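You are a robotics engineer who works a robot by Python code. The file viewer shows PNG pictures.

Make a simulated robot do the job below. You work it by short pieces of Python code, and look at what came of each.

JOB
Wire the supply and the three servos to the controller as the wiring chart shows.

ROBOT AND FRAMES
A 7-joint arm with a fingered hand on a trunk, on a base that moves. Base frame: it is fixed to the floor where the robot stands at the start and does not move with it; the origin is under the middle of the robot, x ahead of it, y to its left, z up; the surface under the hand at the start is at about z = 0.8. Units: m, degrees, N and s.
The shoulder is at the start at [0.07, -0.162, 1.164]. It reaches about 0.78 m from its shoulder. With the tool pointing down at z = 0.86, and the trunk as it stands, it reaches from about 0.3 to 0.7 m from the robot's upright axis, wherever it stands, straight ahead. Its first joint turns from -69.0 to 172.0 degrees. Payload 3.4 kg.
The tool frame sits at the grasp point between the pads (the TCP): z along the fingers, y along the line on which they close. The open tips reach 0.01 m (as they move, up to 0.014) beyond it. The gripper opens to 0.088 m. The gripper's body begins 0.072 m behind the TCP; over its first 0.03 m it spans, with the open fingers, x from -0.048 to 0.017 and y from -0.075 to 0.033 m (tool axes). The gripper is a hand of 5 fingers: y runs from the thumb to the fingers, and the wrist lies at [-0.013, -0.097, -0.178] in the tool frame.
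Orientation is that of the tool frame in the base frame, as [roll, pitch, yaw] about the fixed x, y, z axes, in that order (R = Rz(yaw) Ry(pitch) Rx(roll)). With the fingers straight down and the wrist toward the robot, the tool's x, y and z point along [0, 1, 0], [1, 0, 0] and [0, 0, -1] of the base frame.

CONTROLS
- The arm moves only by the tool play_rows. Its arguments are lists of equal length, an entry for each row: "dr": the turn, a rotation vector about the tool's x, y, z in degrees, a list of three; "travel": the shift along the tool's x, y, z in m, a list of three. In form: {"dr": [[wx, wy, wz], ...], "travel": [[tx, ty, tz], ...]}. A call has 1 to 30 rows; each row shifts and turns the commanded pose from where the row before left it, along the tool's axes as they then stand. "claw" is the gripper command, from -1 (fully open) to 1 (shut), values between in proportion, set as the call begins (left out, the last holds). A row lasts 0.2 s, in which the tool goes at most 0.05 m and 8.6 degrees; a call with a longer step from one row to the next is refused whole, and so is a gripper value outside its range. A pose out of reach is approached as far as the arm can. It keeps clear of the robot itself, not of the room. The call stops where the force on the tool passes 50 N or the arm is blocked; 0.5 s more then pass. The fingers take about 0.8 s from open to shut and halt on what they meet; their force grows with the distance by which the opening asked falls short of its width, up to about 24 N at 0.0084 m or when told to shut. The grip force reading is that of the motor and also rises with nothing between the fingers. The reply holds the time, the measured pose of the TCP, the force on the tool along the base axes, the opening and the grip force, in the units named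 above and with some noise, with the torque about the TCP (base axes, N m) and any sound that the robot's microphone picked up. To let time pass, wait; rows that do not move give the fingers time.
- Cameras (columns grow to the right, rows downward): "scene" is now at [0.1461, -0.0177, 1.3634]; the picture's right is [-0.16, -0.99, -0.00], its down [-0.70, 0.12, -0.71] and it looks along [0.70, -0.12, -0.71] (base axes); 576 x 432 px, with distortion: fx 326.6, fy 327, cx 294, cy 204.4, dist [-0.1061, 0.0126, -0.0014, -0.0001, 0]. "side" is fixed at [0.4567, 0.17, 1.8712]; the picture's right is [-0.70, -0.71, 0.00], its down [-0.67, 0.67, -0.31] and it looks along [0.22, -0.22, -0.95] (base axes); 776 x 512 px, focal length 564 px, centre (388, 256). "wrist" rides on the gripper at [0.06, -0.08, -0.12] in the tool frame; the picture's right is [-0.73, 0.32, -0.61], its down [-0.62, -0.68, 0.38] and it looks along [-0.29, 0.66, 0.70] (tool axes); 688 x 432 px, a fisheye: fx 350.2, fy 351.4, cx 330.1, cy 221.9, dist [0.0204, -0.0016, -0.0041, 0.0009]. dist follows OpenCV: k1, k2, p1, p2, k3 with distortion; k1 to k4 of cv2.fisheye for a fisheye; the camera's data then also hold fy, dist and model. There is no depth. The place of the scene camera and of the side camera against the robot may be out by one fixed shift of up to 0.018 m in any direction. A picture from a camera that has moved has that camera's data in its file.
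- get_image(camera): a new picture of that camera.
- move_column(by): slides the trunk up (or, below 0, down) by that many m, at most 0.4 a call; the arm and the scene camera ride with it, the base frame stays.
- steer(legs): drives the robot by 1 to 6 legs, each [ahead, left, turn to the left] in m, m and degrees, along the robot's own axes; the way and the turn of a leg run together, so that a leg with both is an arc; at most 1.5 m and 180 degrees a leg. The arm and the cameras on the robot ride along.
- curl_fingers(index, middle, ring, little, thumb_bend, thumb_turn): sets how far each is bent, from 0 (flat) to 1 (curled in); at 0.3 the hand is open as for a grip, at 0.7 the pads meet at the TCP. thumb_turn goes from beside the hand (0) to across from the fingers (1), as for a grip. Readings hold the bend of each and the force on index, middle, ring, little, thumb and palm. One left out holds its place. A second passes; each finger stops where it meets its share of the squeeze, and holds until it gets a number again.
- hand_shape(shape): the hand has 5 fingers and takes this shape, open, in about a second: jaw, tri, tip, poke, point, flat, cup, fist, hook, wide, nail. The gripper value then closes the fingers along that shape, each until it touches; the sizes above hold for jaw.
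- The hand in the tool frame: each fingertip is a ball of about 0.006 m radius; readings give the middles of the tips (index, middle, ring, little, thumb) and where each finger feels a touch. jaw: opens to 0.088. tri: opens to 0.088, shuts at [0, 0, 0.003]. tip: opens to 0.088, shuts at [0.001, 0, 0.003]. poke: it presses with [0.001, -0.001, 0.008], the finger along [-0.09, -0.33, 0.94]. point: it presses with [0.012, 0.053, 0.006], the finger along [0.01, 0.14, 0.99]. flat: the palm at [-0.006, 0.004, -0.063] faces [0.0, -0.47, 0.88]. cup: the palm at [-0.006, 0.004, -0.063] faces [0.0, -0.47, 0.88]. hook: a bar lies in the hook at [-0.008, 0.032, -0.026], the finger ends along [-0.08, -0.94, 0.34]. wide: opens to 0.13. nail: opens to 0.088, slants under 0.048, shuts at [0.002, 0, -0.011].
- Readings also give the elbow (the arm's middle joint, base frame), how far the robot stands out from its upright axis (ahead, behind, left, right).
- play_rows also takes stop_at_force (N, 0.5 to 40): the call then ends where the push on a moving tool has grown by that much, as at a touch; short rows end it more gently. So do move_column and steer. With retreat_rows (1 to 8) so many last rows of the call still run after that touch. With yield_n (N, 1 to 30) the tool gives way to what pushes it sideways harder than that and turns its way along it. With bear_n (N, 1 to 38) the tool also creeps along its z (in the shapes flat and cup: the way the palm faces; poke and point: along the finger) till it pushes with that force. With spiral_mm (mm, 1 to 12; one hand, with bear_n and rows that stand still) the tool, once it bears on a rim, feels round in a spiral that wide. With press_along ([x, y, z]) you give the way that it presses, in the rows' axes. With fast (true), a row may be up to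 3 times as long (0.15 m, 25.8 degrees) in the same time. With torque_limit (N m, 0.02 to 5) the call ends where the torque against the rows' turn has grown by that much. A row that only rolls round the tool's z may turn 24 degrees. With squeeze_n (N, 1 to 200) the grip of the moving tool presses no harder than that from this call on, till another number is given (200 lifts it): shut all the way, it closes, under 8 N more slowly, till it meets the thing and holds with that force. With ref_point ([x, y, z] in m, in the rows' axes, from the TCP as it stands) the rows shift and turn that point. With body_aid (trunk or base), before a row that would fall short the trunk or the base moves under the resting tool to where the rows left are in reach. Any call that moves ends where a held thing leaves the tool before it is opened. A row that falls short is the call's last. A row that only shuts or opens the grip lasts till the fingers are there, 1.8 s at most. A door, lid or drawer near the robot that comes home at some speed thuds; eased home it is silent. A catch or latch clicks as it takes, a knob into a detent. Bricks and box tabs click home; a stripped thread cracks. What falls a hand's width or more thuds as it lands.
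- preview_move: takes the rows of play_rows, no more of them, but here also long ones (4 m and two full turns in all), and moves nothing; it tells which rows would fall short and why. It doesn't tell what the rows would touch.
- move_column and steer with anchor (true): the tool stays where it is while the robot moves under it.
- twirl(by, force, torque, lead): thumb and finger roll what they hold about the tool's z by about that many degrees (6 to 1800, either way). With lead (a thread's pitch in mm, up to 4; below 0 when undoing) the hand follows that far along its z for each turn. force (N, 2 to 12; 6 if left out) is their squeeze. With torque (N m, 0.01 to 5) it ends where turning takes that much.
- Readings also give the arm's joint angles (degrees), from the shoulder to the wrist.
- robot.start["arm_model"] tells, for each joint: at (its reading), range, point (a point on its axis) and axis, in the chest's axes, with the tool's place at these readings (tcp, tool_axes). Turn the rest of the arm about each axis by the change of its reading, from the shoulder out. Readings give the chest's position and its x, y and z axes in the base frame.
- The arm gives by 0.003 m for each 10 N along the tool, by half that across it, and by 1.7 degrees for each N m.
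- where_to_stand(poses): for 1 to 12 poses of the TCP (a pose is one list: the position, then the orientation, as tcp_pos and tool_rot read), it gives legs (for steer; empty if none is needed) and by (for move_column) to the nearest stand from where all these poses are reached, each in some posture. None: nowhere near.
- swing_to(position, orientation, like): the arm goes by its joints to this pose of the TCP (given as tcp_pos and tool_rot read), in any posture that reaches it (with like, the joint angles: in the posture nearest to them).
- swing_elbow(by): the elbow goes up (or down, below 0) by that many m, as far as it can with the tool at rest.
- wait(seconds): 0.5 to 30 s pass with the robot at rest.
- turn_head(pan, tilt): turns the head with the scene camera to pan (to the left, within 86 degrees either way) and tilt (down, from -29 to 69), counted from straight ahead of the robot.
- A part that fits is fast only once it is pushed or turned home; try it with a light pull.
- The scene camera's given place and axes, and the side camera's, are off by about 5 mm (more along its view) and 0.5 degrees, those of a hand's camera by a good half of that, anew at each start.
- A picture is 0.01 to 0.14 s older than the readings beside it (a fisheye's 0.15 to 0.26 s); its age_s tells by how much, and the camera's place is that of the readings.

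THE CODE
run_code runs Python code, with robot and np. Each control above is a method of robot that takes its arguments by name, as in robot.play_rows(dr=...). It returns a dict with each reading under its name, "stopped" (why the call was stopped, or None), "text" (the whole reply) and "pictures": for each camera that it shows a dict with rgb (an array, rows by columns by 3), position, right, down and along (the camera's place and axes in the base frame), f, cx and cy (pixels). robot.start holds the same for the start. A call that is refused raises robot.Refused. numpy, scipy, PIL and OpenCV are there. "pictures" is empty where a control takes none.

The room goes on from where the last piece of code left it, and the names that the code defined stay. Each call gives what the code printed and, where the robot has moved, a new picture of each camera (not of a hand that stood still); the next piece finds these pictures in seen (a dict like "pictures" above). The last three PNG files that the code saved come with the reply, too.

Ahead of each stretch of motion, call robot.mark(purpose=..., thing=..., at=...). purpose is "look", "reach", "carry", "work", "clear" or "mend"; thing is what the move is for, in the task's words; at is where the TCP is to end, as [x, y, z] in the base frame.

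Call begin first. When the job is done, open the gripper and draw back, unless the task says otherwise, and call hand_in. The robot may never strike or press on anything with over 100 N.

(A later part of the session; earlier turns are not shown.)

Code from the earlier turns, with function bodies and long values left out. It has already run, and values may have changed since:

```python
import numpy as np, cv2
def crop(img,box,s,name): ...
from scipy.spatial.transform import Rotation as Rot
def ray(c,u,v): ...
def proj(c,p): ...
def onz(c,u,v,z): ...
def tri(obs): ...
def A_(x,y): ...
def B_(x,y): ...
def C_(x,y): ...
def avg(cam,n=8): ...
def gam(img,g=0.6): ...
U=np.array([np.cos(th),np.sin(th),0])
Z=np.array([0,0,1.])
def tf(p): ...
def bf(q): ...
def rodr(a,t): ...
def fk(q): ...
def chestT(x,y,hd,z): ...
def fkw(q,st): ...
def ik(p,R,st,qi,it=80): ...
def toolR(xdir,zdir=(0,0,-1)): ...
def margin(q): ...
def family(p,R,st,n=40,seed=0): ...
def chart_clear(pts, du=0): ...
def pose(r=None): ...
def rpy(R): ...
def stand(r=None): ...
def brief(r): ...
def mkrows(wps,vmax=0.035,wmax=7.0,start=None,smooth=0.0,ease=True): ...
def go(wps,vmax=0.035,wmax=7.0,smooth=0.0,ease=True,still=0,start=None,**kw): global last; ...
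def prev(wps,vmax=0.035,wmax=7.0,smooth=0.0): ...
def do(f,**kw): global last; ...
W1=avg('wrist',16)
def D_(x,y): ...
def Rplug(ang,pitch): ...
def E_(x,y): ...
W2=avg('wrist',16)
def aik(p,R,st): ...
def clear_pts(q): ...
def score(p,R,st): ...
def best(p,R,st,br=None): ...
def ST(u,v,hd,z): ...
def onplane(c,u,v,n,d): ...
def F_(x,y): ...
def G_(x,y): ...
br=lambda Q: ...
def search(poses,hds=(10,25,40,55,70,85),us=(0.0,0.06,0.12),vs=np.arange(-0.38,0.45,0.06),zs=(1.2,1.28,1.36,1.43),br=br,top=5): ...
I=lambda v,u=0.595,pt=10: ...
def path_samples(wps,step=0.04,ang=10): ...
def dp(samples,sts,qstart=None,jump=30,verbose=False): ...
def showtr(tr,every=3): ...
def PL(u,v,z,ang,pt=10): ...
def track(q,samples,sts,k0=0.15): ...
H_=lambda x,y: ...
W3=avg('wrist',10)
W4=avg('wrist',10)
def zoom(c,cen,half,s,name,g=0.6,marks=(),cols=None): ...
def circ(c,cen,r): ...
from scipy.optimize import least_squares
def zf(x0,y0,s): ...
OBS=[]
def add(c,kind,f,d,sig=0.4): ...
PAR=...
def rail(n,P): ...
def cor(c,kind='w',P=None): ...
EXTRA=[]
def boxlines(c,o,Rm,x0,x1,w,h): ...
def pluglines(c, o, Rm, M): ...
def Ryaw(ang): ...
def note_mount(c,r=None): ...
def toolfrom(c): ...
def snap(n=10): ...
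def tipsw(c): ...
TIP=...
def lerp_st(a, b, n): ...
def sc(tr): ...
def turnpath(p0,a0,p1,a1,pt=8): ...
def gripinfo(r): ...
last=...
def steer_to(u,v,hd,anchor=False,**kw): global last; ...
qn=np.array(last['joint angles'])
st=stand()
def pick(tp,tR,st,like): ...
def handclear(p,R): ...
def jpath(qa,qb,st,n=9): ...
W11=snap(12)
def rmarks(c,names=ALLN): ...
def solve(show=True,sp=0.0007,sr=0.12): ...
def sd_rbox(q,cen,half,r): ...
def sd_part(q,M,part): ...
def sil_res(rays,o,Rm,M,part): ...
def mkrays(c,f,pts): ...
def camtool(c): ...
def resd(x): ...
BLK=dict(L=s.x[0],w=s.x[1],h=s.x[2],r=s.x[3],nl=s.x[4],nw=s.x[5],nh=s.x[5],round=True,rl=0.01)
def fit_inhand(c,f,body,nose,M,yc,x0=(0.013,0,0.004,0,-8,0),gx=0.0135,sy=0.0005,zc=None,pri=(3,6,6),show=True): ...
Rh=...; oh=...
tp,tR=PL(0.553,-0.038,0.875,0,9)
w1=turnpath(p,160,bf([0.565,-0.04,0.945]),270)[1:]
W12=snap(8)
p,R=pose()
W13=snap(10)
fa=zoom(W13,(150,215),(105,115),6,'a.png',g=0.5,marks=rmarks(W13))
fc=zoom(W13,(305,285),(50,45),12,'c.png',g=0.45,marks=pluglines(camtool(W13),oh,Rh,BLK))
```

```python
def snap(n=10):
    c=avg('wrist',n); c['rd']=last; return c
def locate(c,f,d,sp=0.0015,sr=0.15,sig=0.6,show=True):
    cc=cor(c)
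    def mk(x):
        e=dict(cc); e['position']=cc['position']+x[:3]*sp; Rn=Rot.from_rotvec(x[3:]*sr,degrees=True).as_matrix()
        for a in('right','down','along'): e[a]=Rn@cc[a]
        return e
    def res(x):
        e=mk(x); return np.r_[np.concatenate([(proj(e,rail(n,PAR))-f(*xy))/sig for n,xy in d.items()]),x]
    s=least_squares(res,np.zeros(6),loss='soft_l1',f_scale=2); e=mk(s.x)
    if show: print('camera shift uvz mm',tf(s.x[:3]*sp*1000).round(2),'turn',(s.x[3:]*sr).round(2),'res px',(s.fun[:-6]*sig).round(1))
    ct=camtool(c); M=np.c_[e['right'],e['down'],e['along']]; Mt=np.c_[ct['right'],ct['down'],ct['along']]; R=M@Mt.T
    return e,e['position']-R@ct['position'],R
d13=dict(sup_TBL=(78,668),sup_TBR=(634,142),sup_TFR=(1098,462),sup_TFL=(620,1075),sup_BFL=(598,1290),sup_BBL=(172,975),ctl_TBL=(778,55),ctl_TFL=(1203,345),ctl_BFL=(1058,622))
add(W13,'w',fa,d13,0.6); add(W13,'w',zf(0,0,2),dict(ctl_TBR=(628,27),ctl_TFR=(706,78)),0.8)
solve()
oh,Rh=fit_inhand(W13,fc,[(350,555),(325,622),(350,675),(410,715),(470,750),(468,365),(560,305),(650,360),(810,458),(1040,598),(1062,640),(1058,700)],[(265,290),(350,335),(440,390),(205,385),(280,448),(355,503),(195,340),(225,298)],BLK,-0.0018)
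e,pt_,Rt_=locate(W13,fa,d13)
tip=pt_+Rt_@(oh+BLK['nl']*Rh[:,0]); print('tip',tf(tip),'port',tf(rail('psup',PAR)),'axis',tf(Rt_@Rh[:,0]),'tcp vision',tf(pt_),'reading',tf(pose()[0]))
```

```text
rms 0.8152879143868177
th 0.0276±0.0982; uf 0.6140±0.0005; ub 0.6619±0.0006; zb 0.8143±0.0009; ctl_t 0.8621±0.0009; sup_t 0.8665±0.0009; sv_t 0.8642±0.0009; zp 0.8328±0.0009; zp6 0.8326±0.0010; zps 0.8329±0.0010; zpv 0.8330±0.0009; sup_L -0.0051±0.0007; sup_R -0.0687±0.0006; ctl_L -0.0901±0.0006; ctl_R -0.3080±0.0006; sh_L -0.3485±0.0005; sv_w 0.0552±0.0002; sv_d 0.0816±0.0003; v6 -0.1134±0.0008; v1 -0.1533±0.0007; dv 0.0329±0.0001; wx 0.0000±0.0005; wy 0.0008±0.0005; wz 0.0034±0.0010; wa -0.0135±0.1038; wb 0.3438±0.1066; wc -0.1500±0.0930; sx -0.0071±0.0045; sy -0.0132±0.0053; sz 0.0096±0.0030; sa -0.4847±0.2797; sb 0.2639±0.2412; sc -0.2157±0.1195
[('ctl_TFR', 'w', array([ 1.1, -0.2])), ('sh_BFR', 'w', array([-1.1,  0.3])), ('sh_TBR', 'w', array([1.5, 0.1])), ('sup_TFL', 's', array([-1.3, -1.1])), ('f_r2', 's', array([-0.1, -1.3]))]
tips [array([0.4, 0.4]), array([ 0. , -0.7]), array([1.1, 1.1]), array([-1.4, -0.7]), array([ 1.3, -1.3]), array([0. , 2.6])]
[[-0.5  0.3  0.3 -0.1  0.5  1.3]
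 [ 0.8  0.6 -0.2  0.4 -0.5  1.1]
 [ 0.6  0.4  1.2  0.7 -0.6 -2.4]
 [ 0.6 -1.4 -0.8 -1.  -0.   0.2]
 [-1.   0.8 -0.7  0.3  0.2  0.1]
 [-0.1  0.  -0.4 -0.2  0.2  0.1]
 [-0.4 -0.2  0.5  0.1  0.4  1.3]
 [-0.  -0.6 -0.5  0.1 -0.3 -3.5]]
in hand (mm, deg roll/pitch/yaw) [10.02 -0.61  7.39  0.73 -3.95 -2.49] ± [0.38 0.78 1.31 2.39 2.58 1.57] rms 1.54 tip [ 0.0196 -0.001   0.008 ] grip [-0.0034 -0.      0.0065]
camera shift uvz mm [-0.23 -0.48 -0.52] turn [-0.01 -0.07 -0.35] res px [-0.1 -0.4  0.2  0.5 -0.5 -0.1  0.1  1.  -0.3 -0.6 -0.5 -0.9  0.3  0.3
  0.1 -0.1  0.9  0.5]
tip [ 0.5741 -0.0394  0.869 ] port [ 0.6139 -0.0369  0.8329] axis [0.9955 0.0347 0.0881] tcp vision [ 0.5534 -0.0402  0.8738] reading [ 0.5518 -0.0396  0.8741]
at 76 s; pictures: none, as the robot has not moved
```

```python
tipT=np.array([0.020,-0.0016,0.007])
def rel(dp,**kw):
    p,R=pose(); return go([(p+dp,None)],**kw)
tip=pt_+Rt_@tipT; goal=rail('psup',PAR)-0.007*U
p,R=pose()
go([(p+(goal-tip)-0.012*U+0.004*Z,None),(p+(goal-tip),None)],vmax=0.015,smooth=0.5); gripinfo(last)
W14=snap(10)
def tipmarks(c,port,tipT,e=None):
    e=e or cor(c); P_=rail(port,PAR)
    return [np.array([proj(e,P_-U*t) for t in (0,0.005,0.01,0.015,0.03)]),proj(camtool(c),tipT)]
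fa=zoom(W14,(240,225),(115,115),6,'a.png',g=0.5,marks=rmarks(W14)+tipmarks(W14,'psup',tipT))
```

```text
t 77.6 stop None tcp(uvz) [ 0.5858 -0.0356  0.8384] x [ 0.9879 -0.0052  0.1547] z [ 0.1547 -0.0008 -0.988 ]
  F(uvz) [-0.2 -1.3  0.4] T [0. 0. 0.] w 0.008 ff 9.4 [4.1, 3.7, 0.0, 0.0, 7.8, 0.1] q [44.8, 71.8, -123.2, 91.4, 68.3, -54.6, -151.5] elb [0.5802 0.0044 1.266 ] chest [ 0.116  -0.0415  1.3617]
  > touch: [[0.0069, 0.0057, 0.0026], [-0.0084, 0.0051, 0.0032], -, -, [-0.0006, -0.009, 0.0019]]
  > joints allow a turn about the tool's z of: [90.0, -100.0]
77.6 idx [7.1 6.5 2.6] mid [-7.5  9.5  3.2] th [ -0.3 -13.    2. ] yaw -11.6 [4.1, 3.7, 0.0, 0.0, 7.8, 0.1] [0.69, 0.68, 1.0, 1.0, 0.64, 1.0]
a.png origin 125 110 scale 6
at 78 s; pictures: scene, wrist, side, a.png
```

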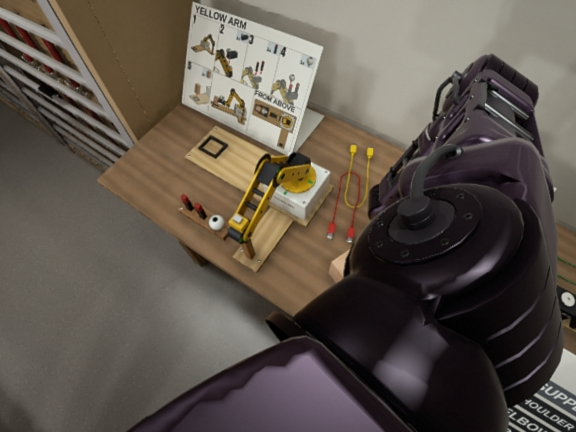

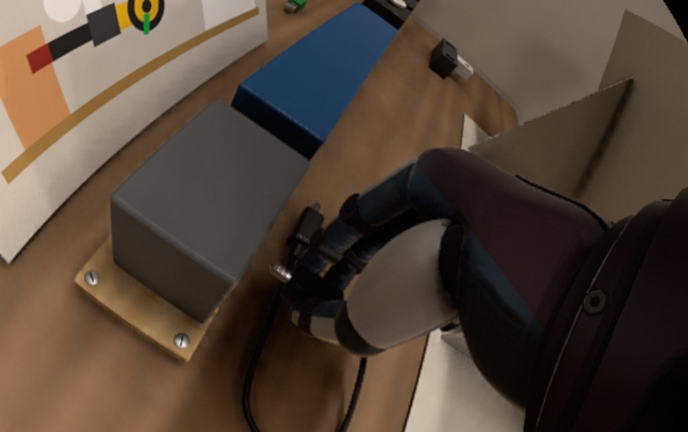

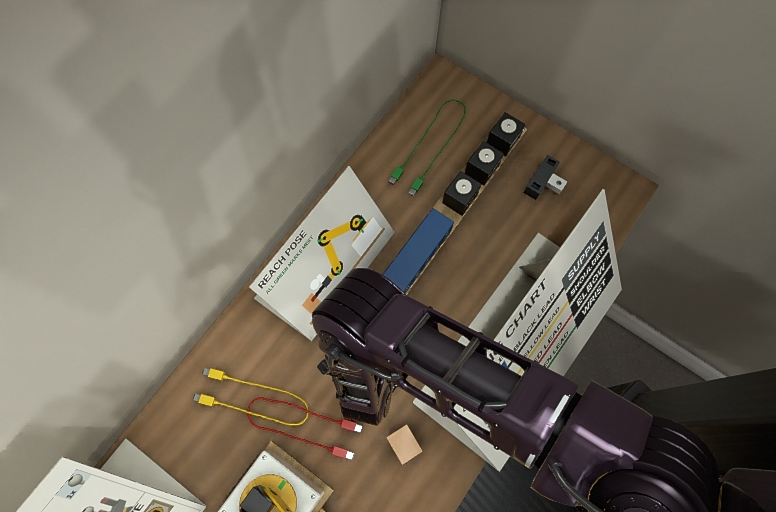

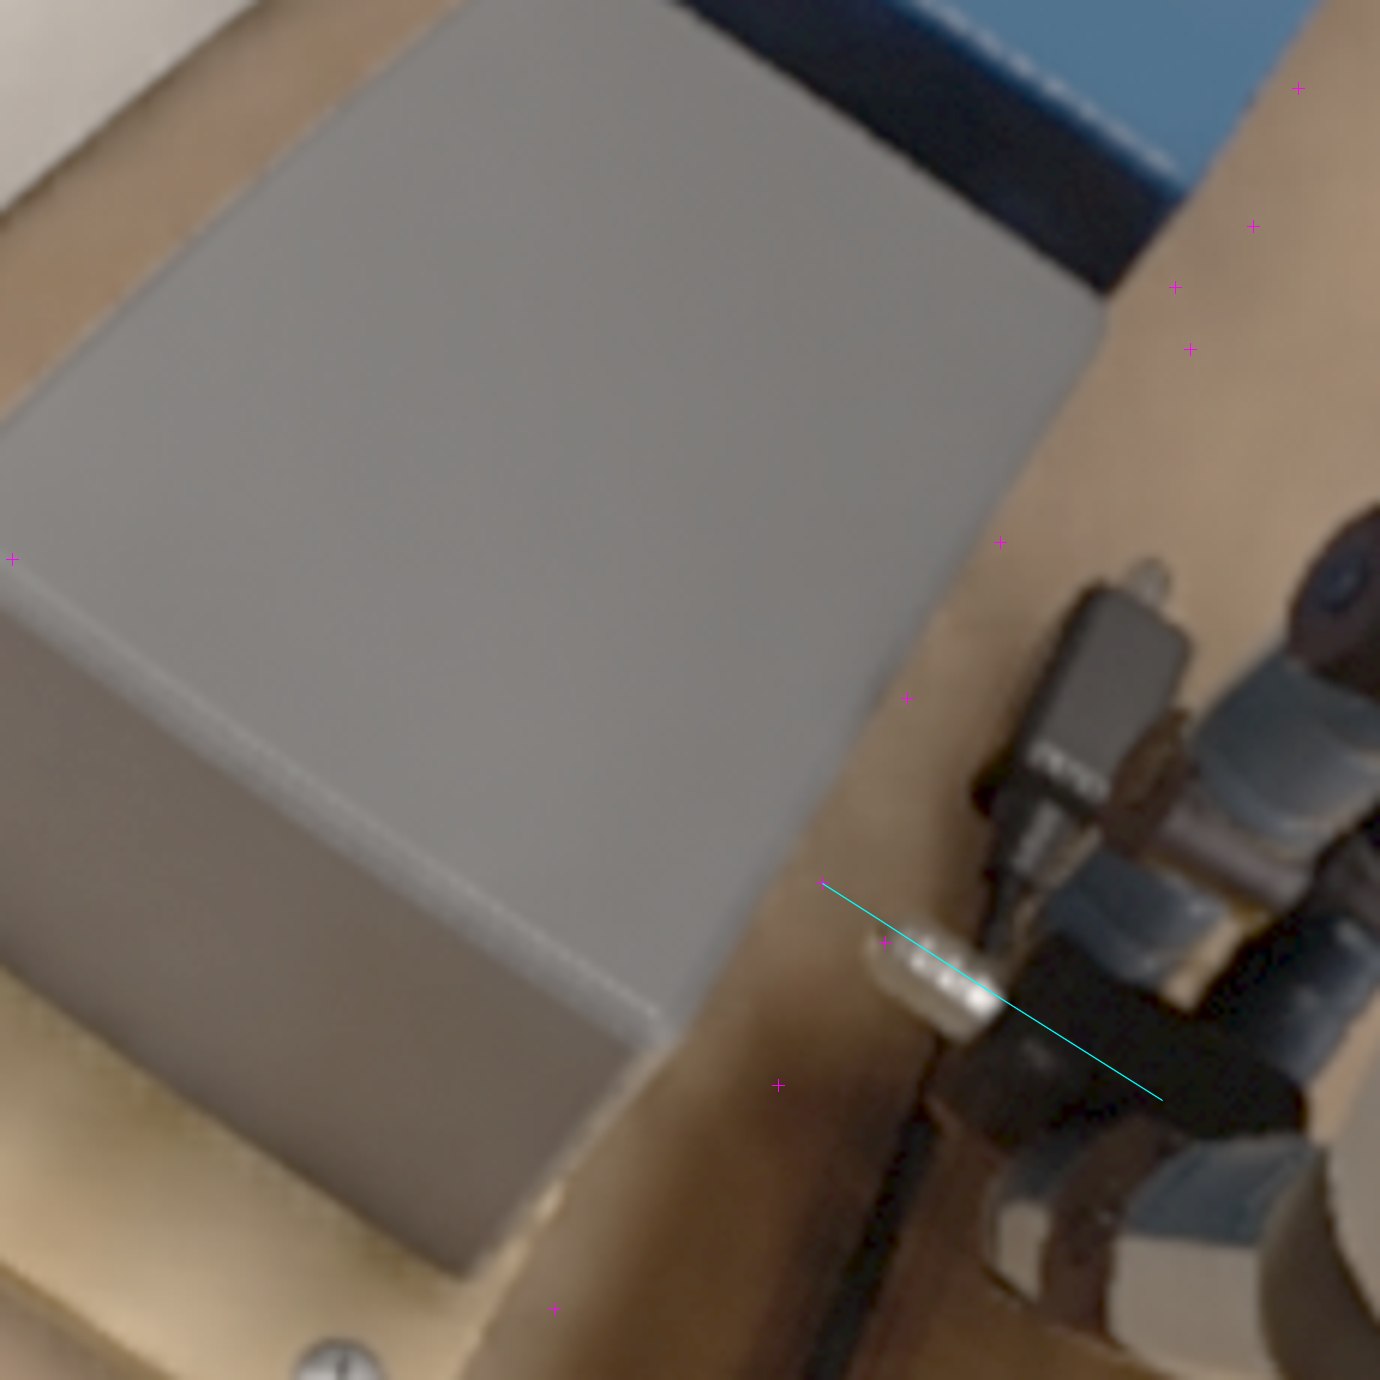

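```python
last=robot.wait(seconds=0.5); brief(last)
W14=snap(10); print(W14['age_s'])
fa=zoom(W14,(225,225),(115,115),6,'a.png',g=0.5,marks=rmarks(W14)+tipmarks(W14,'psup',tipT))
```

```text
t 78.1 stop None tcp(uvz) [ 0.5856 -0.0356  0.8385] x [ 0.9879 -0.0052  0.1547] z [ 0.1547 -0.0008 -0.988 ]
  F(uvz) [ 0.5  0.5 -0.3] T [-0.01 -0.02  0.  ] w 0.008 ff 9.2 [4.1, 3.7, 0.1, 0.1, 7.7, 0.0] q [44.8, 71.8, -123.2, 91.5, 68.2, -54.6, -151.4] elb [0.5802 0.0044 1.266 ] chest [ 0.1158 -0.0415  1.3617]
  > mean force: [-0.27, 0.01, -0.02]
  > touch: [[0.0077, 0.0052, 0.0032], [-0.008, 0.0051, 0.0028], -, -, [0.0004, -0.0089, 0.0016]]
0.25
a.png origin 110 110 scale 6
at 78 s; pictures: scene, wrist, side, a.png
```

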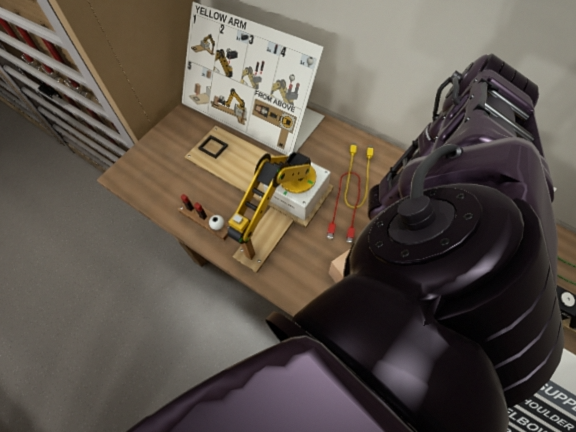

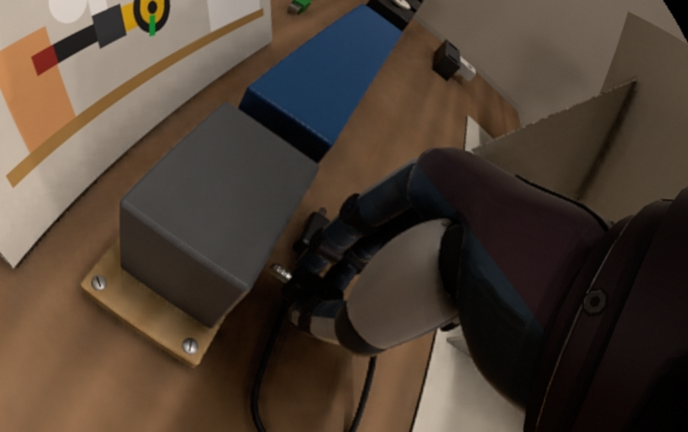

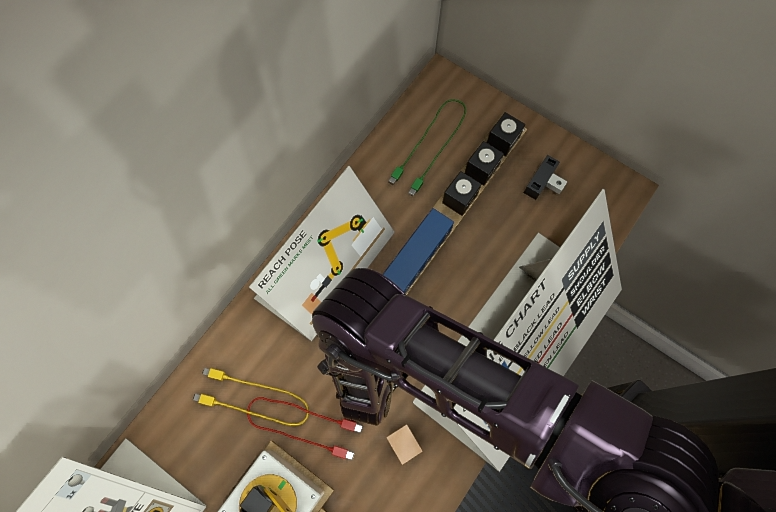

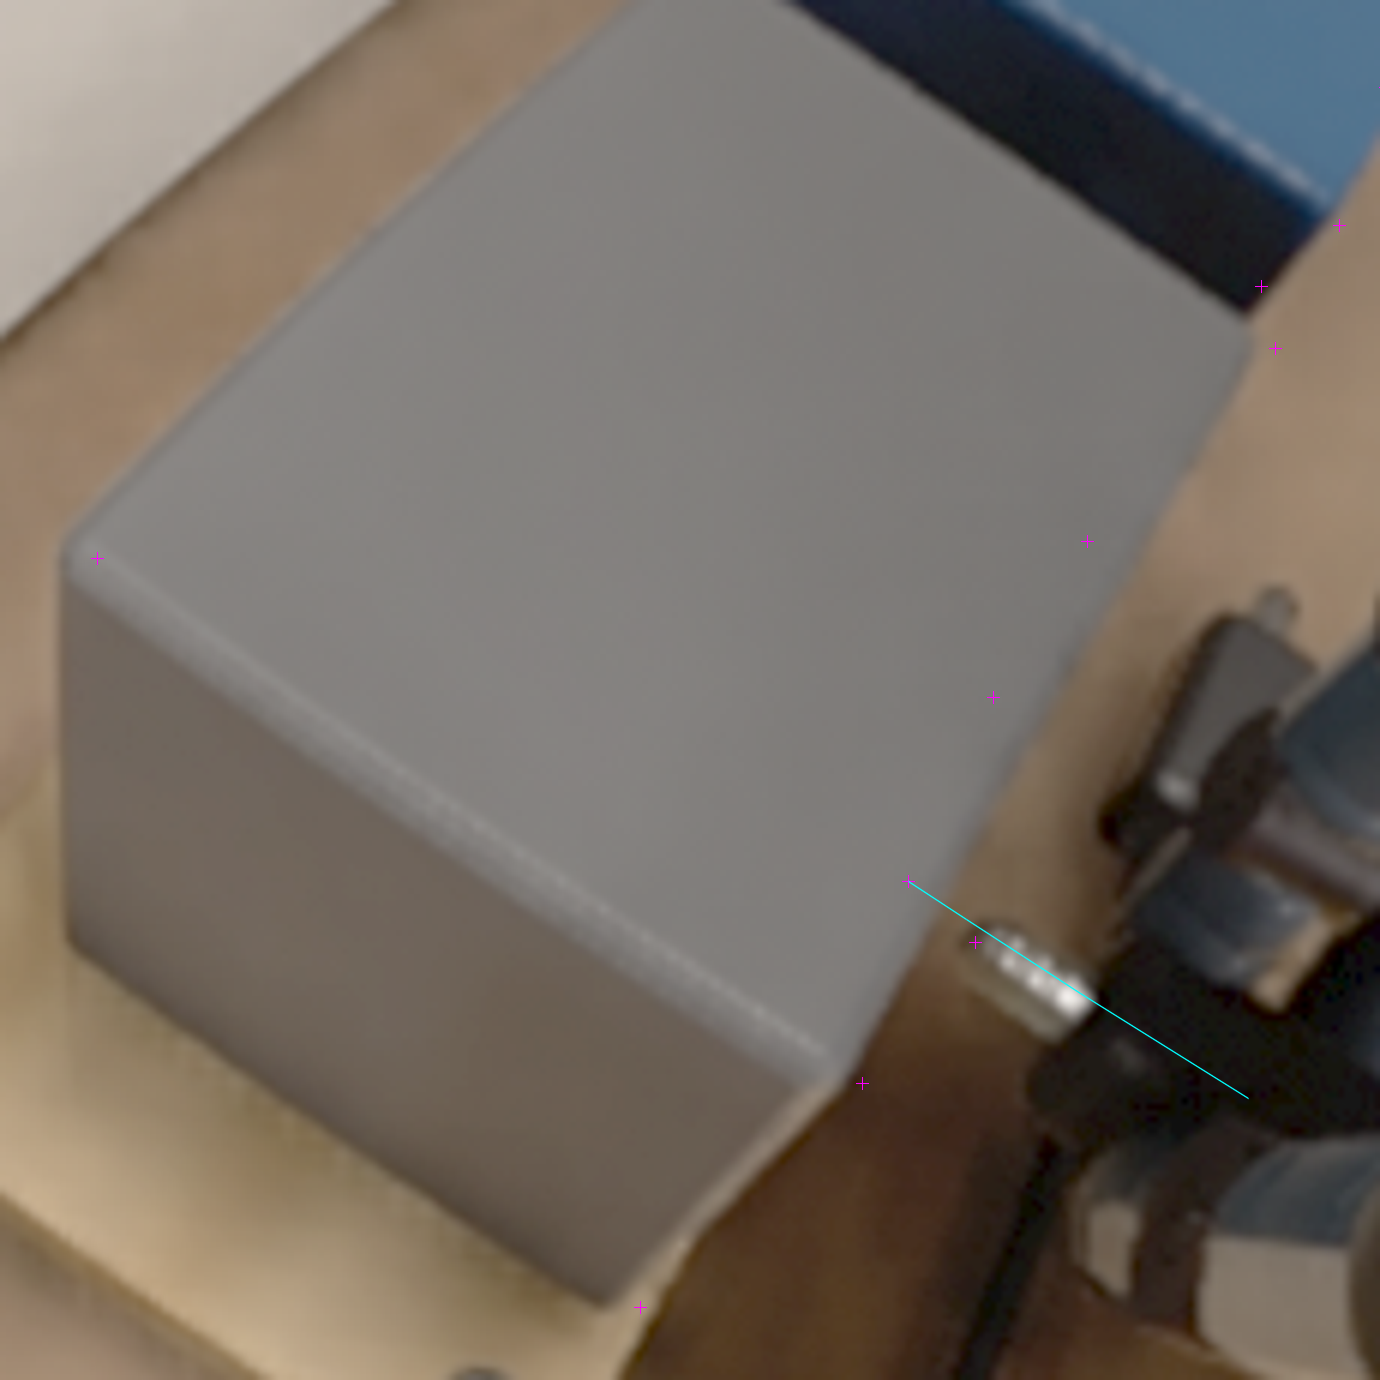

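```python
for c in (W1,W2,W3,W4,W13,W11): c['lag']=3.0
def solve(show=True,sp=0.0007,sr=0.08):
    keys=list(PAR); cams=[]
    for o in OBS:
        if o[1]=='w' and not any(o[0] is c for c in cams): cams.append(o[0])
    def res(x,det=False):
        P=dict(zip(keys,x)); nz=x[len(keys):].reshape(-1,6); out=[]; cache={}; dets=[]
        for c,kind,n,uv,sig in OBS:
            if id(c) not in cache:
                cc=cor(c,kind,P)
                if kind=='w':
                    k=[i for i,cx in enumerate(cams) if cx is c][0]; g=c.get('lag',1); cc['position']=cc['position']+nz[k,:3]*sp*(1+g)/2
                    Rn=Rot.from_rotvec(nz[k,3:]*sr*g,degrees=True).as_matrix()
                    for a in('right','down','along'): cc[a]=Rn@cc[a]
                cache[id(c)]=cc
            e=proj(cache[id(c)],rail(n,P))-uv; out+=list(e/sig); dets.append((n,kind,e.round(1)))
        for c,p,uv in TIP: out+=list((proj(cor(c,'w',P),p)-uv)/2.0)
        out+=[P[k]/0.003 for k in('wx','wy','wz')]+[P[k]/0.3 for k in('wa','wb','wc')]+[P[k]/0.01 for k in('sx','sy','sz')]+[P[k]/0.5 for k in('sa','sb','sc')]
        for fn in EXTRA: out+=list(fn(P))
        out+=list(nz.ravel())
        return dets if det else np.array(out)
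    x0=np.r_[[PAR[k] for k in keys],np.zeros(6*len(cams))]
    s=least_squares(res,x0,x_scale=np.r_[[0.1 if k in('th','wa','wb','wc','sa','sb','sc') else 0.001 for k in keys],np.ones(6*len(cams))],loss='soft_l1',f_scale=2,max_nfev=20)
    PAR.update(zip(keys,s.x)); sd=np.sqrt(np.diag(np.linalg.pinv(s.jac.T@s.jac)))
    if show:
        print('rms',np.sqrt(np.mean(s.fun**2))); print('; '.join(f'{k} {PAR[k]:.4f}±{sd[i]:.4f}' for i,k in enumerate(keys) if not k.startswith('f_')))
        print([d for d in res(s.x,True) if np.abs(d[2]).max()>1.2]); print('tips',[(proj(cor(c),p)-uv).round(1) for c,p,uv in TIP]); print(s.x[len(keys):].reshape(-1,6).round(1))
d14=dict(sup_TBL=(62,553),sup_TFL=(838,1088),sup_TFR=(1262,325),sup_BFL=(612,1315),sup_BBL=(68,942),ctl_TFL=(1335,222))
add(W14,'w',fa,d14,0.7); solve()
def tip_from_pixel(c,uv,y):
    o,d=ray(camtool(c),*uv); return o+d*(y-o[1])/d[1]
tipT=tip_from_pixel(W14,fa(976,946),-0.0016); print(tipT)
e,pt_,Rt_=locate(W14,fa,d14)
tip=pt_+Rt_@tipT; print('tip',tf(tip),'port',tf(rail('psup',PAR)),'diff mm',tf(rail('psup',PAR)-tip)*1000,'tcp vision',tf(pt_),'reading',tf(pose()[0]))
```

```text
rms 0.7968902179095136
th 0.0703±0.1030; uf 0.6148±0.0005; ub 0.6626±0.0006; zb 0.8140±0.0009; ctl_t 0.8618±0.0010; sup_t 0.8664±0.0009; sv_t 0.8639±0.0009; zp 0.8326±0.0009; zp6 0.8323±0.0010; zps 0.8327±0.0010; zpv 0.8327±0.0010; sup_L -0.0044±0.0008; sup_R -0.0682±0.0007; ctl_L -0.0895±0.0007; ctl_R -0.3076±0.0006; sh_L -0.3482±0.0005; sv_w 0.0553±0.0002; sv_d 0.0817±0.0003; v6 -0.1128±0.0009; v1 -0.1526±0.0008; dv 0.0329±0.0001; wx 0.0002±0.0005; wy 0.0012±0.0005; wz 0.0040±0.0012; wa 0.0866±0.1038; wb 0.2630±0.1053; wc -0.1993±0.0940; sx -0.0087±0.0046; sy -0.0132±0.0053; sz 0.0090±0.0034; sa -0.4937±0.2817; sb 0.3023±0.2444; sc -0.2702±0.1245
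[('sh_TBR', 'w', array([1.5, 0.2])), ('sup_TFL', 's', array([-1.4, -1.1])), ('f_r2', 's', array([-0. , -1.4])), ('sup_TFR', 'w', array([0.3, 2.5]))]
tips [array([0.3, 0.4]), array([ 0.1, -0.7]), array([0.7, 1.3]), array([-1.5, -0.8]), array([ 1.3, -1.2]), array([-0.3,  2.8])]
[[-0.1  0.4  0.7 -0.2  0.1  0.8]
 [ 0.9  0.4 -0.2  0.2 -0.4  0.8]
 [ 0.5  0.3  1.1  0.2 -0.2 -1.5]
 [ 0.5 -0.8 -0.4 -0.5 -0.2 -0. ]
 [-0.7  0.7 -0.5  0.3  0.  -0.2]
 [ 0.2  0.2 -0.4 -0.1 -0.   0. ]
 [-0.3 -0.2  0.7  0.1  0.1  1. ]
 [ 0.5  0.4 -0.1  0.3 -0.4 -2.4]
 [-0.3 -0.9 -1.3 -0.   0.2 -0.1]]
[ 0.0196 -0.0016  0.0073]
camera shift uvz mm [-0.27 -0.7  -1.12] turn [-0.01  0.02 -0.01] res px [-0.1 -0.3 -0.3  0.   0.5  2.4  1.2  0.  -0.1 -0.2 -0.9 -0.7]
tip [ 0.6071 -0.0353  0.8335] port [ 0.6145 -0.0363  0.8327] diff mm [ 7.4231 -1.0235 -0.8331] tcp vision [ 0.5866 -0.0368  0.8377] reading [ 0.5856 -0.0356  0.8385]
at 78 s; pictures: none, as the robot has not moved
```

```python
robot.mark(purpose='work',thing='black lead, first plug, into the supply',at=(pose()[0]+0.017*U).tolist())
p,R=pose(); pA=p+bf([0.003,-0.001,-0.0008])
go([(pA,None),(pA+0.013*U,None)],vmax=0.0015,ease=False,stop_at_force=4,still=2); gripinfo(last)
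print('advance mm',tf(pose()[0]-p)*1000)
W15=snap(6); fa=zoom(W15,(280,270),(70,65),9,'a.png',g=0.5)
```

```text
t 80.5 stop stopped in row 9: the force on the tool changed by as much as was asked; the commanded pose now lies on the row's line, as far along as the tool got tcp(uvz) [ 0.5951 -0.0368  0.8375] x [ 0.9879 -0.0052  0.1547] z [ 0.1547 -0.0008 -0.988 ]
  F(uvz) [-2.1  0.1  0.4] T [ 0.   -0.03 -0.01] w 0.0081 ff 8.9 [4.6, 3.8, 0.1, 0.0, 7.9, 0.0] q [44.5, 71.9, -122.9, 89.4, 69.6, -53.9, -153.8] elb [0.578  0.0036 1.2689] chest [ 0.1144 -0.0412  1.3625]
  > touch: [[0.0067, 0.0045, 0.0036], [-0.0084, 0.0042, 0.0026], -, -, [-0.0007, -0.0088, 0.0019]]
  > joints allow a turn about the tool's z of: [90.0, -100.0]
  > stopped in row 9: the force on the tool changed by as much as was asked; the commanded pose now lies on the row's line, as far along as the tool got
80.5 idx [6.4 7.  2.7] mid [-7.5  9.5  3.2] th [ -0.3 -13.    2. ] yaw -10.2 [4.6, 3.8, 0.1, 0.0, 7.9, 0.0] [0.69, 0.68, 1.0, 1.0, 0.64, 1.0]
advance mm [ 9.5323 -1.2066 -1.    ]
a.png origin 210 205 scale 9
at 80 s; pictures: scene, wrist, side, a.png
```

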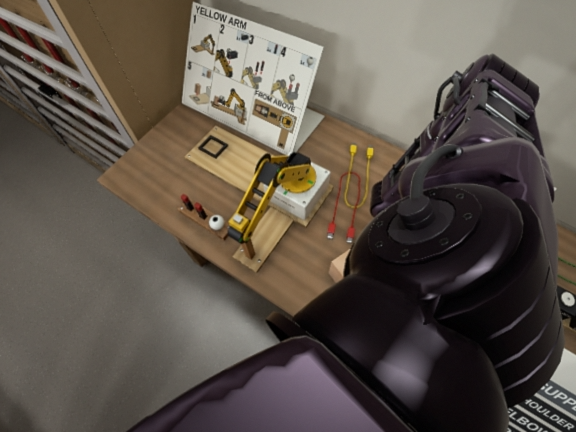

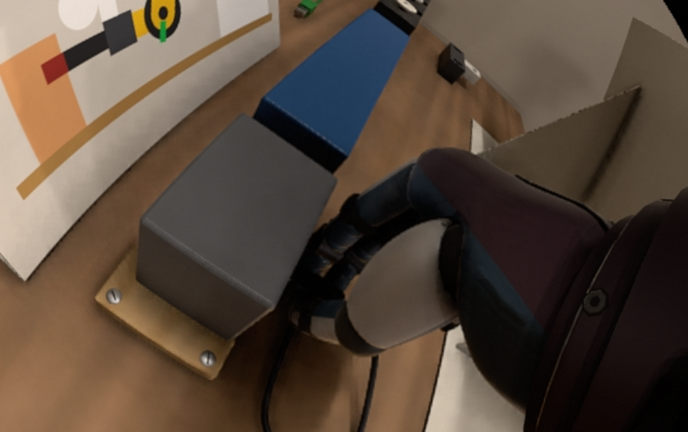

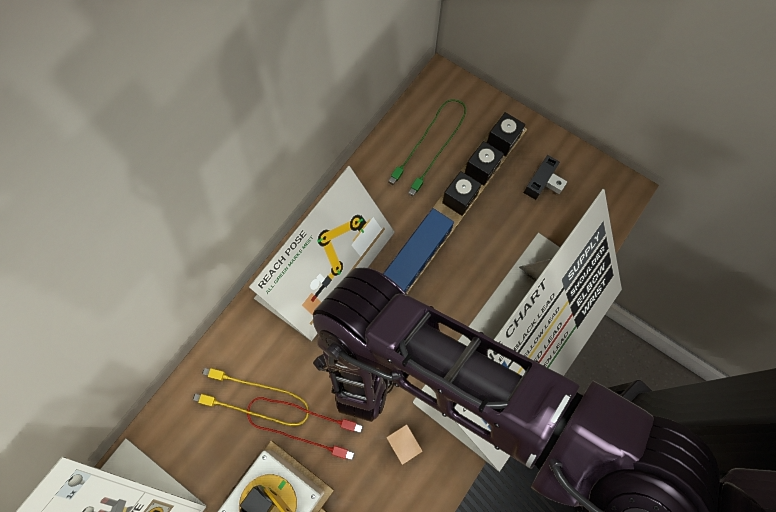

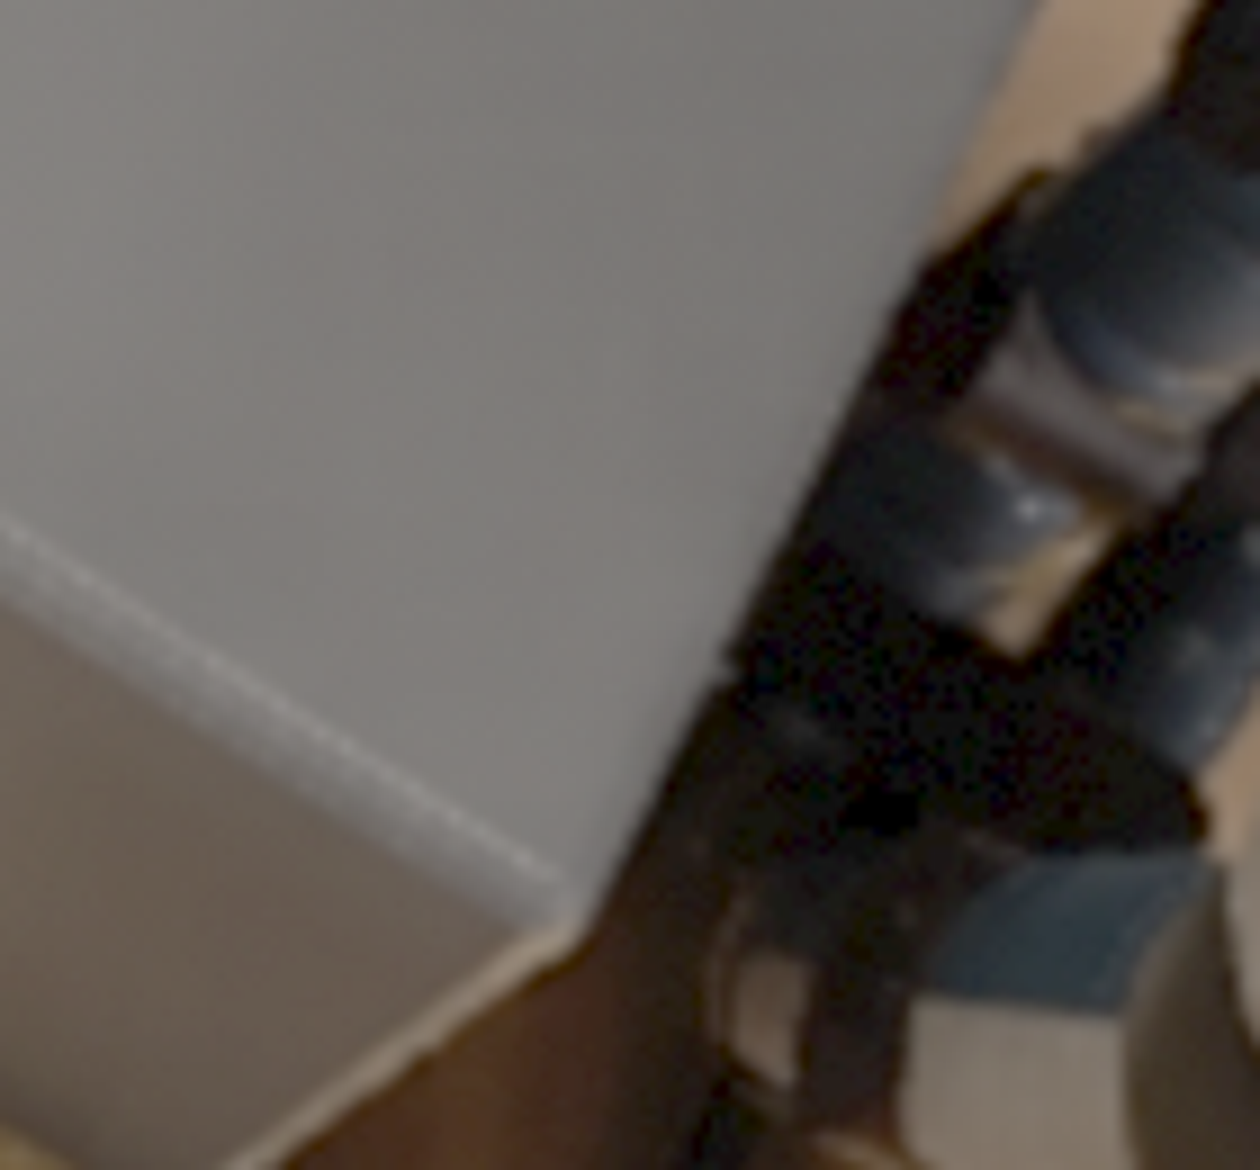

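```python
p0=p
p,R=pose()
go([(p+0.005*U,None)],vmax=0.001,ease=False,stop_at_force=6,still=2); gripinfo(last)
print('advance mm',tf(pose()[0]-p0)*1000)
last=robot.wait(seconds=0.5); brief(last); gripinfo(last)
W15=snap(10); fa=zoom(W15,(280,270),(70,65),9,'a.png',g=0.4)
```

```text
t 82.0 stop None tcp(uvz) [ 0.5972 -0.0368  0.8382] x [ 0.9882 -0.0052  0.153 ] z [ 0.153  -0.0008 -0.9882]
  F(uvz) [-8.5 -0.8  0.5] T [-0.01  0.04  0.  ] w 0.0074 ff 8.7 [4.9, 4.8, 0.1, 0.0, 8.6, 0.0] q [44.5, 72.0, -122.8, 88.6, 70.3, -53.6, -155.2] elb [0.578  0.0036 1.2689] chest [ 0.114  -0.0411  1.3624]
  > mean force: [-7.66, -2.26, 0.17]
  > touch: [[0.0073, 0.0047, 0.0025], [-0.0085, 0.0054, 0.0032], -, -, [-0.0011, -0.0089, 0.0024]]
  > joints allow a turn about the tool's z of: [90.0, -100.0]
82.0 idx [6.4 7.  2.7] mid [-7.5  9.5  3.2] th [ -1.4 -12.7   3.1] yaw -10.2 [4.9, 4.8, 0.1, 0.0, 8.6, 0.0] [0.69, 0.68, 1.0, 1.0, 0.64, 1.0]
advance mm [11.6529 -1.261  -0.3   ]
t 82.6 stop None tcp(uvz) [ 0.5973 -0.0366  0.8382] x [ 0.9885 -0.0052  0.1513] z [ 0.1512 -0.0025 -0.9885]
  F(uvz) [-9.5 -2.   0.5] T [0.01 0.02 0.  ] w 0.0086 ff 9.2 [5.2, 4.8, 0.1, 0.0, 9.1, 0.0] q [44.5, 72.0, -122.8, 88.6, 70.3, -53.6, -155.2] elb [0.578  0.0036 1.2689] chest [ 0.114  -0.041   1.3624]
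  > mean force: [-8.11, -2.5, -0.15]
  > touch: [[0.0064, 0.0046, 0.0038], [-0.008, 0.0044, 0.0031], -, -, [-0.0001, -0.0089, 0.0024]]
82.6 idx [6.4 7.  2.7] mid [-7.5  9.5  3.2] th [ -1.4 -12.7   3.1] yaw -10.2 [5.2, 4.8, 0.1, 0.0, 9.1, 0.0] [0.69, 0.68, 1.0, 1.0, 0.64, 1.0]
a.png origin 210 205 scale 9
at 83 s; pictures: scene, wrist, side, a.png
```

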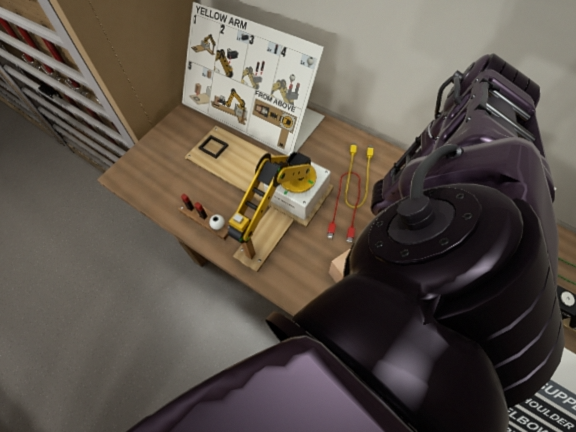

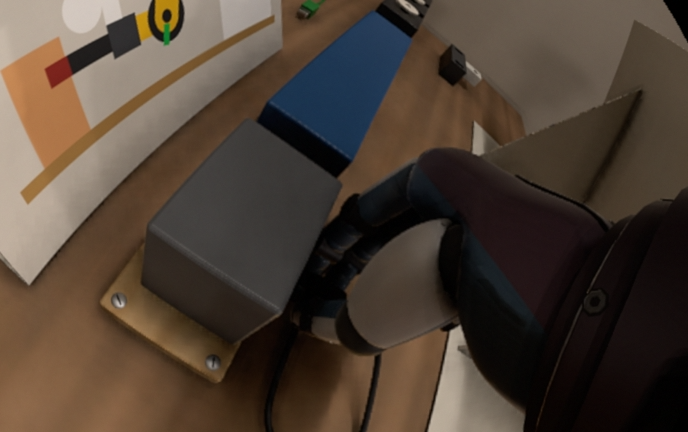

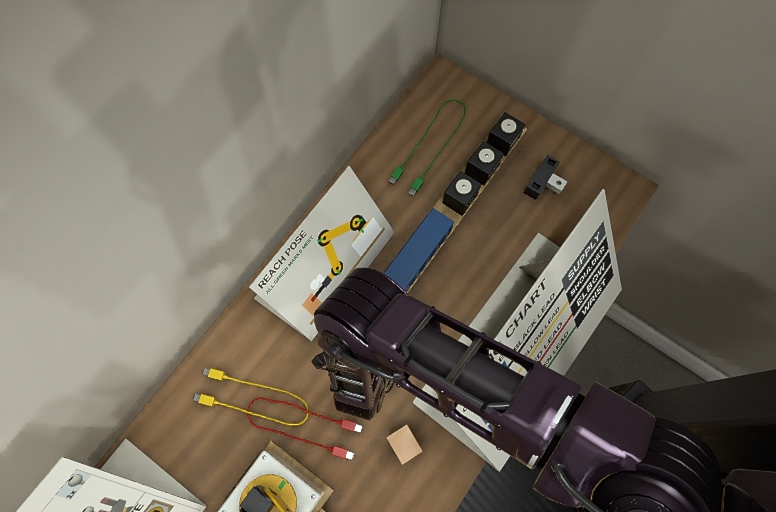

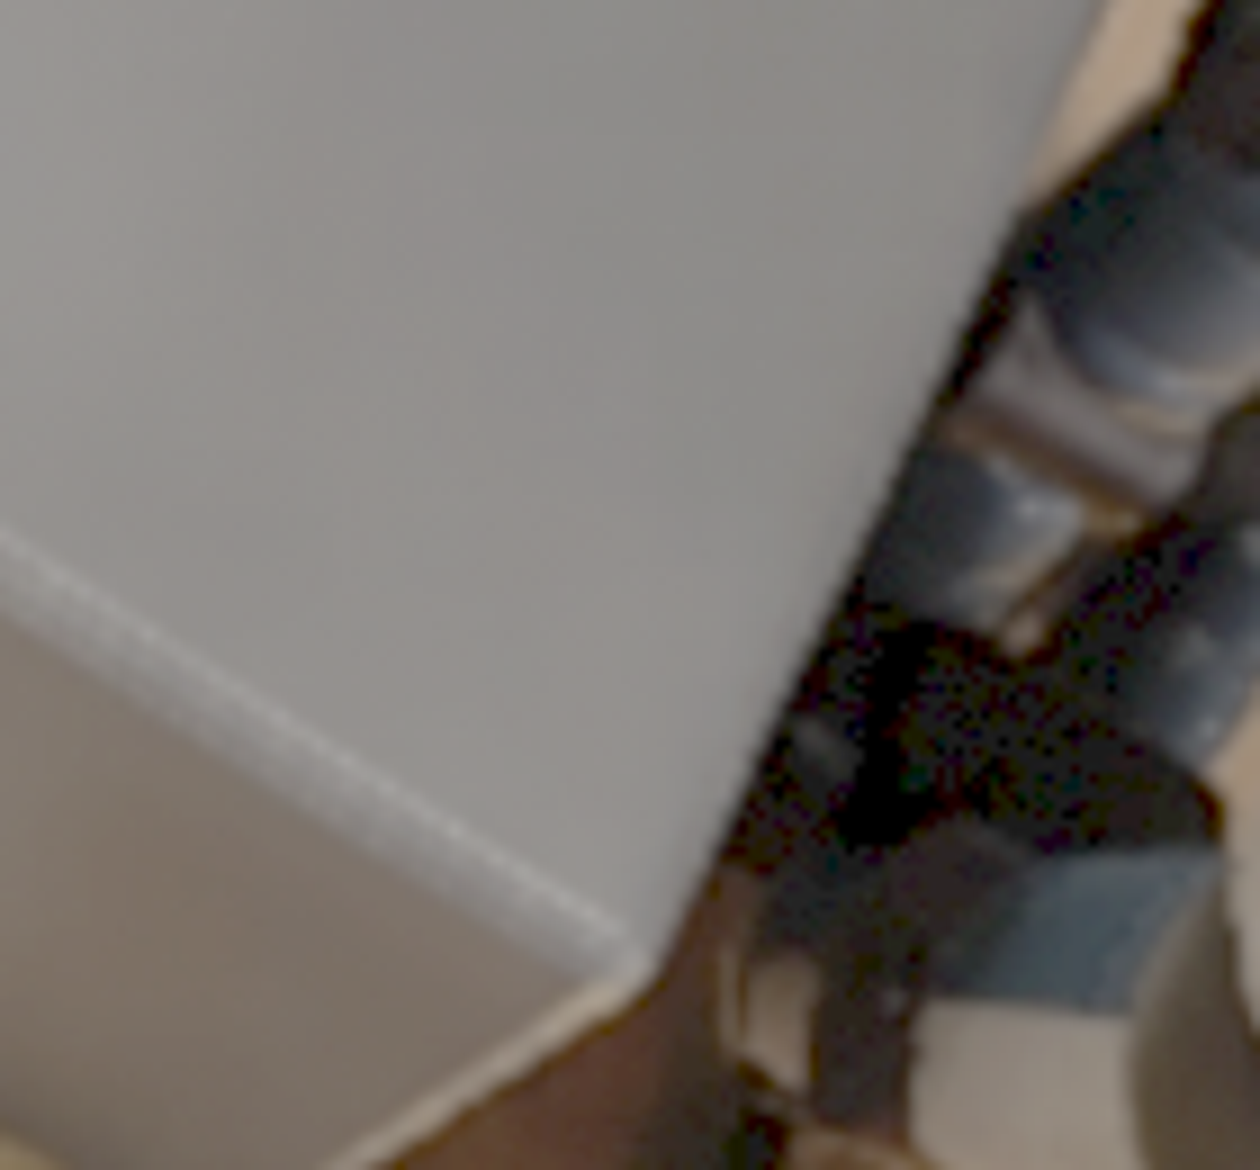

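```python
p,R=pose()
go([(p+bf([0.006,-0.0008,0]),None)],vmax=0.001,ease=False,stop_at_force=12,still=3,claw=1,squeeze_n=17); gripinfo(last)
print('advance mm',tf(pose()[0]-p0)*1000)
W15=snap(10); fa=zoom(W15,(280,270),(70,65),9,'a.png',g=0.4)
```

```text
t 84.7 stop None tcp(uvz) [ 0.602  -0.0355  0.8381] x [ 0.9882 -0.0052  0.153 ] z [ 0.153   0.0009 -0.9882]
  F(uvz) [-8.6 -0.3  1.2] T [ 0.    0.   -0.02] w 0.0077 ff 16.9 [9.1, 8.8, 0.0, 0.0, 16.9, 0.0] q [44.4, 72.1, -122.7, 87.5, 71.1, -53.2, -156.5] elb [0.578  0.0036 1.2689] chest [ 0.1137 -0.0407  1.3625]
  > mean force: [-8.79, -1.48, 0.78]
  > touch: [[0.0067, 0.0059, 0.0036], [-0.0071, 0.006, 0.0018], -, -, [-0.0012, -0.008, 0.0023]]
  > joints allow a turn about the tool's z of: [90.0, -100.0]
  > heard: snap
84.7 idx [5.8 6.2 2.9] mid [-6.9  8.8  1.6] th [ -1.2 -12.8   2.4] yaw -11.6 [9.1, 8.8, 0.0, 0.0, 16.9, 0.0] [0.7, 0.68, 1.0, 1.0, 0.64, 1.0]
advance mm [16.4401  0.0591 -0.4   ]
a.png origin 210 205 scale 9
at 85 s; pictures: scene, wrist, side, a.png
```

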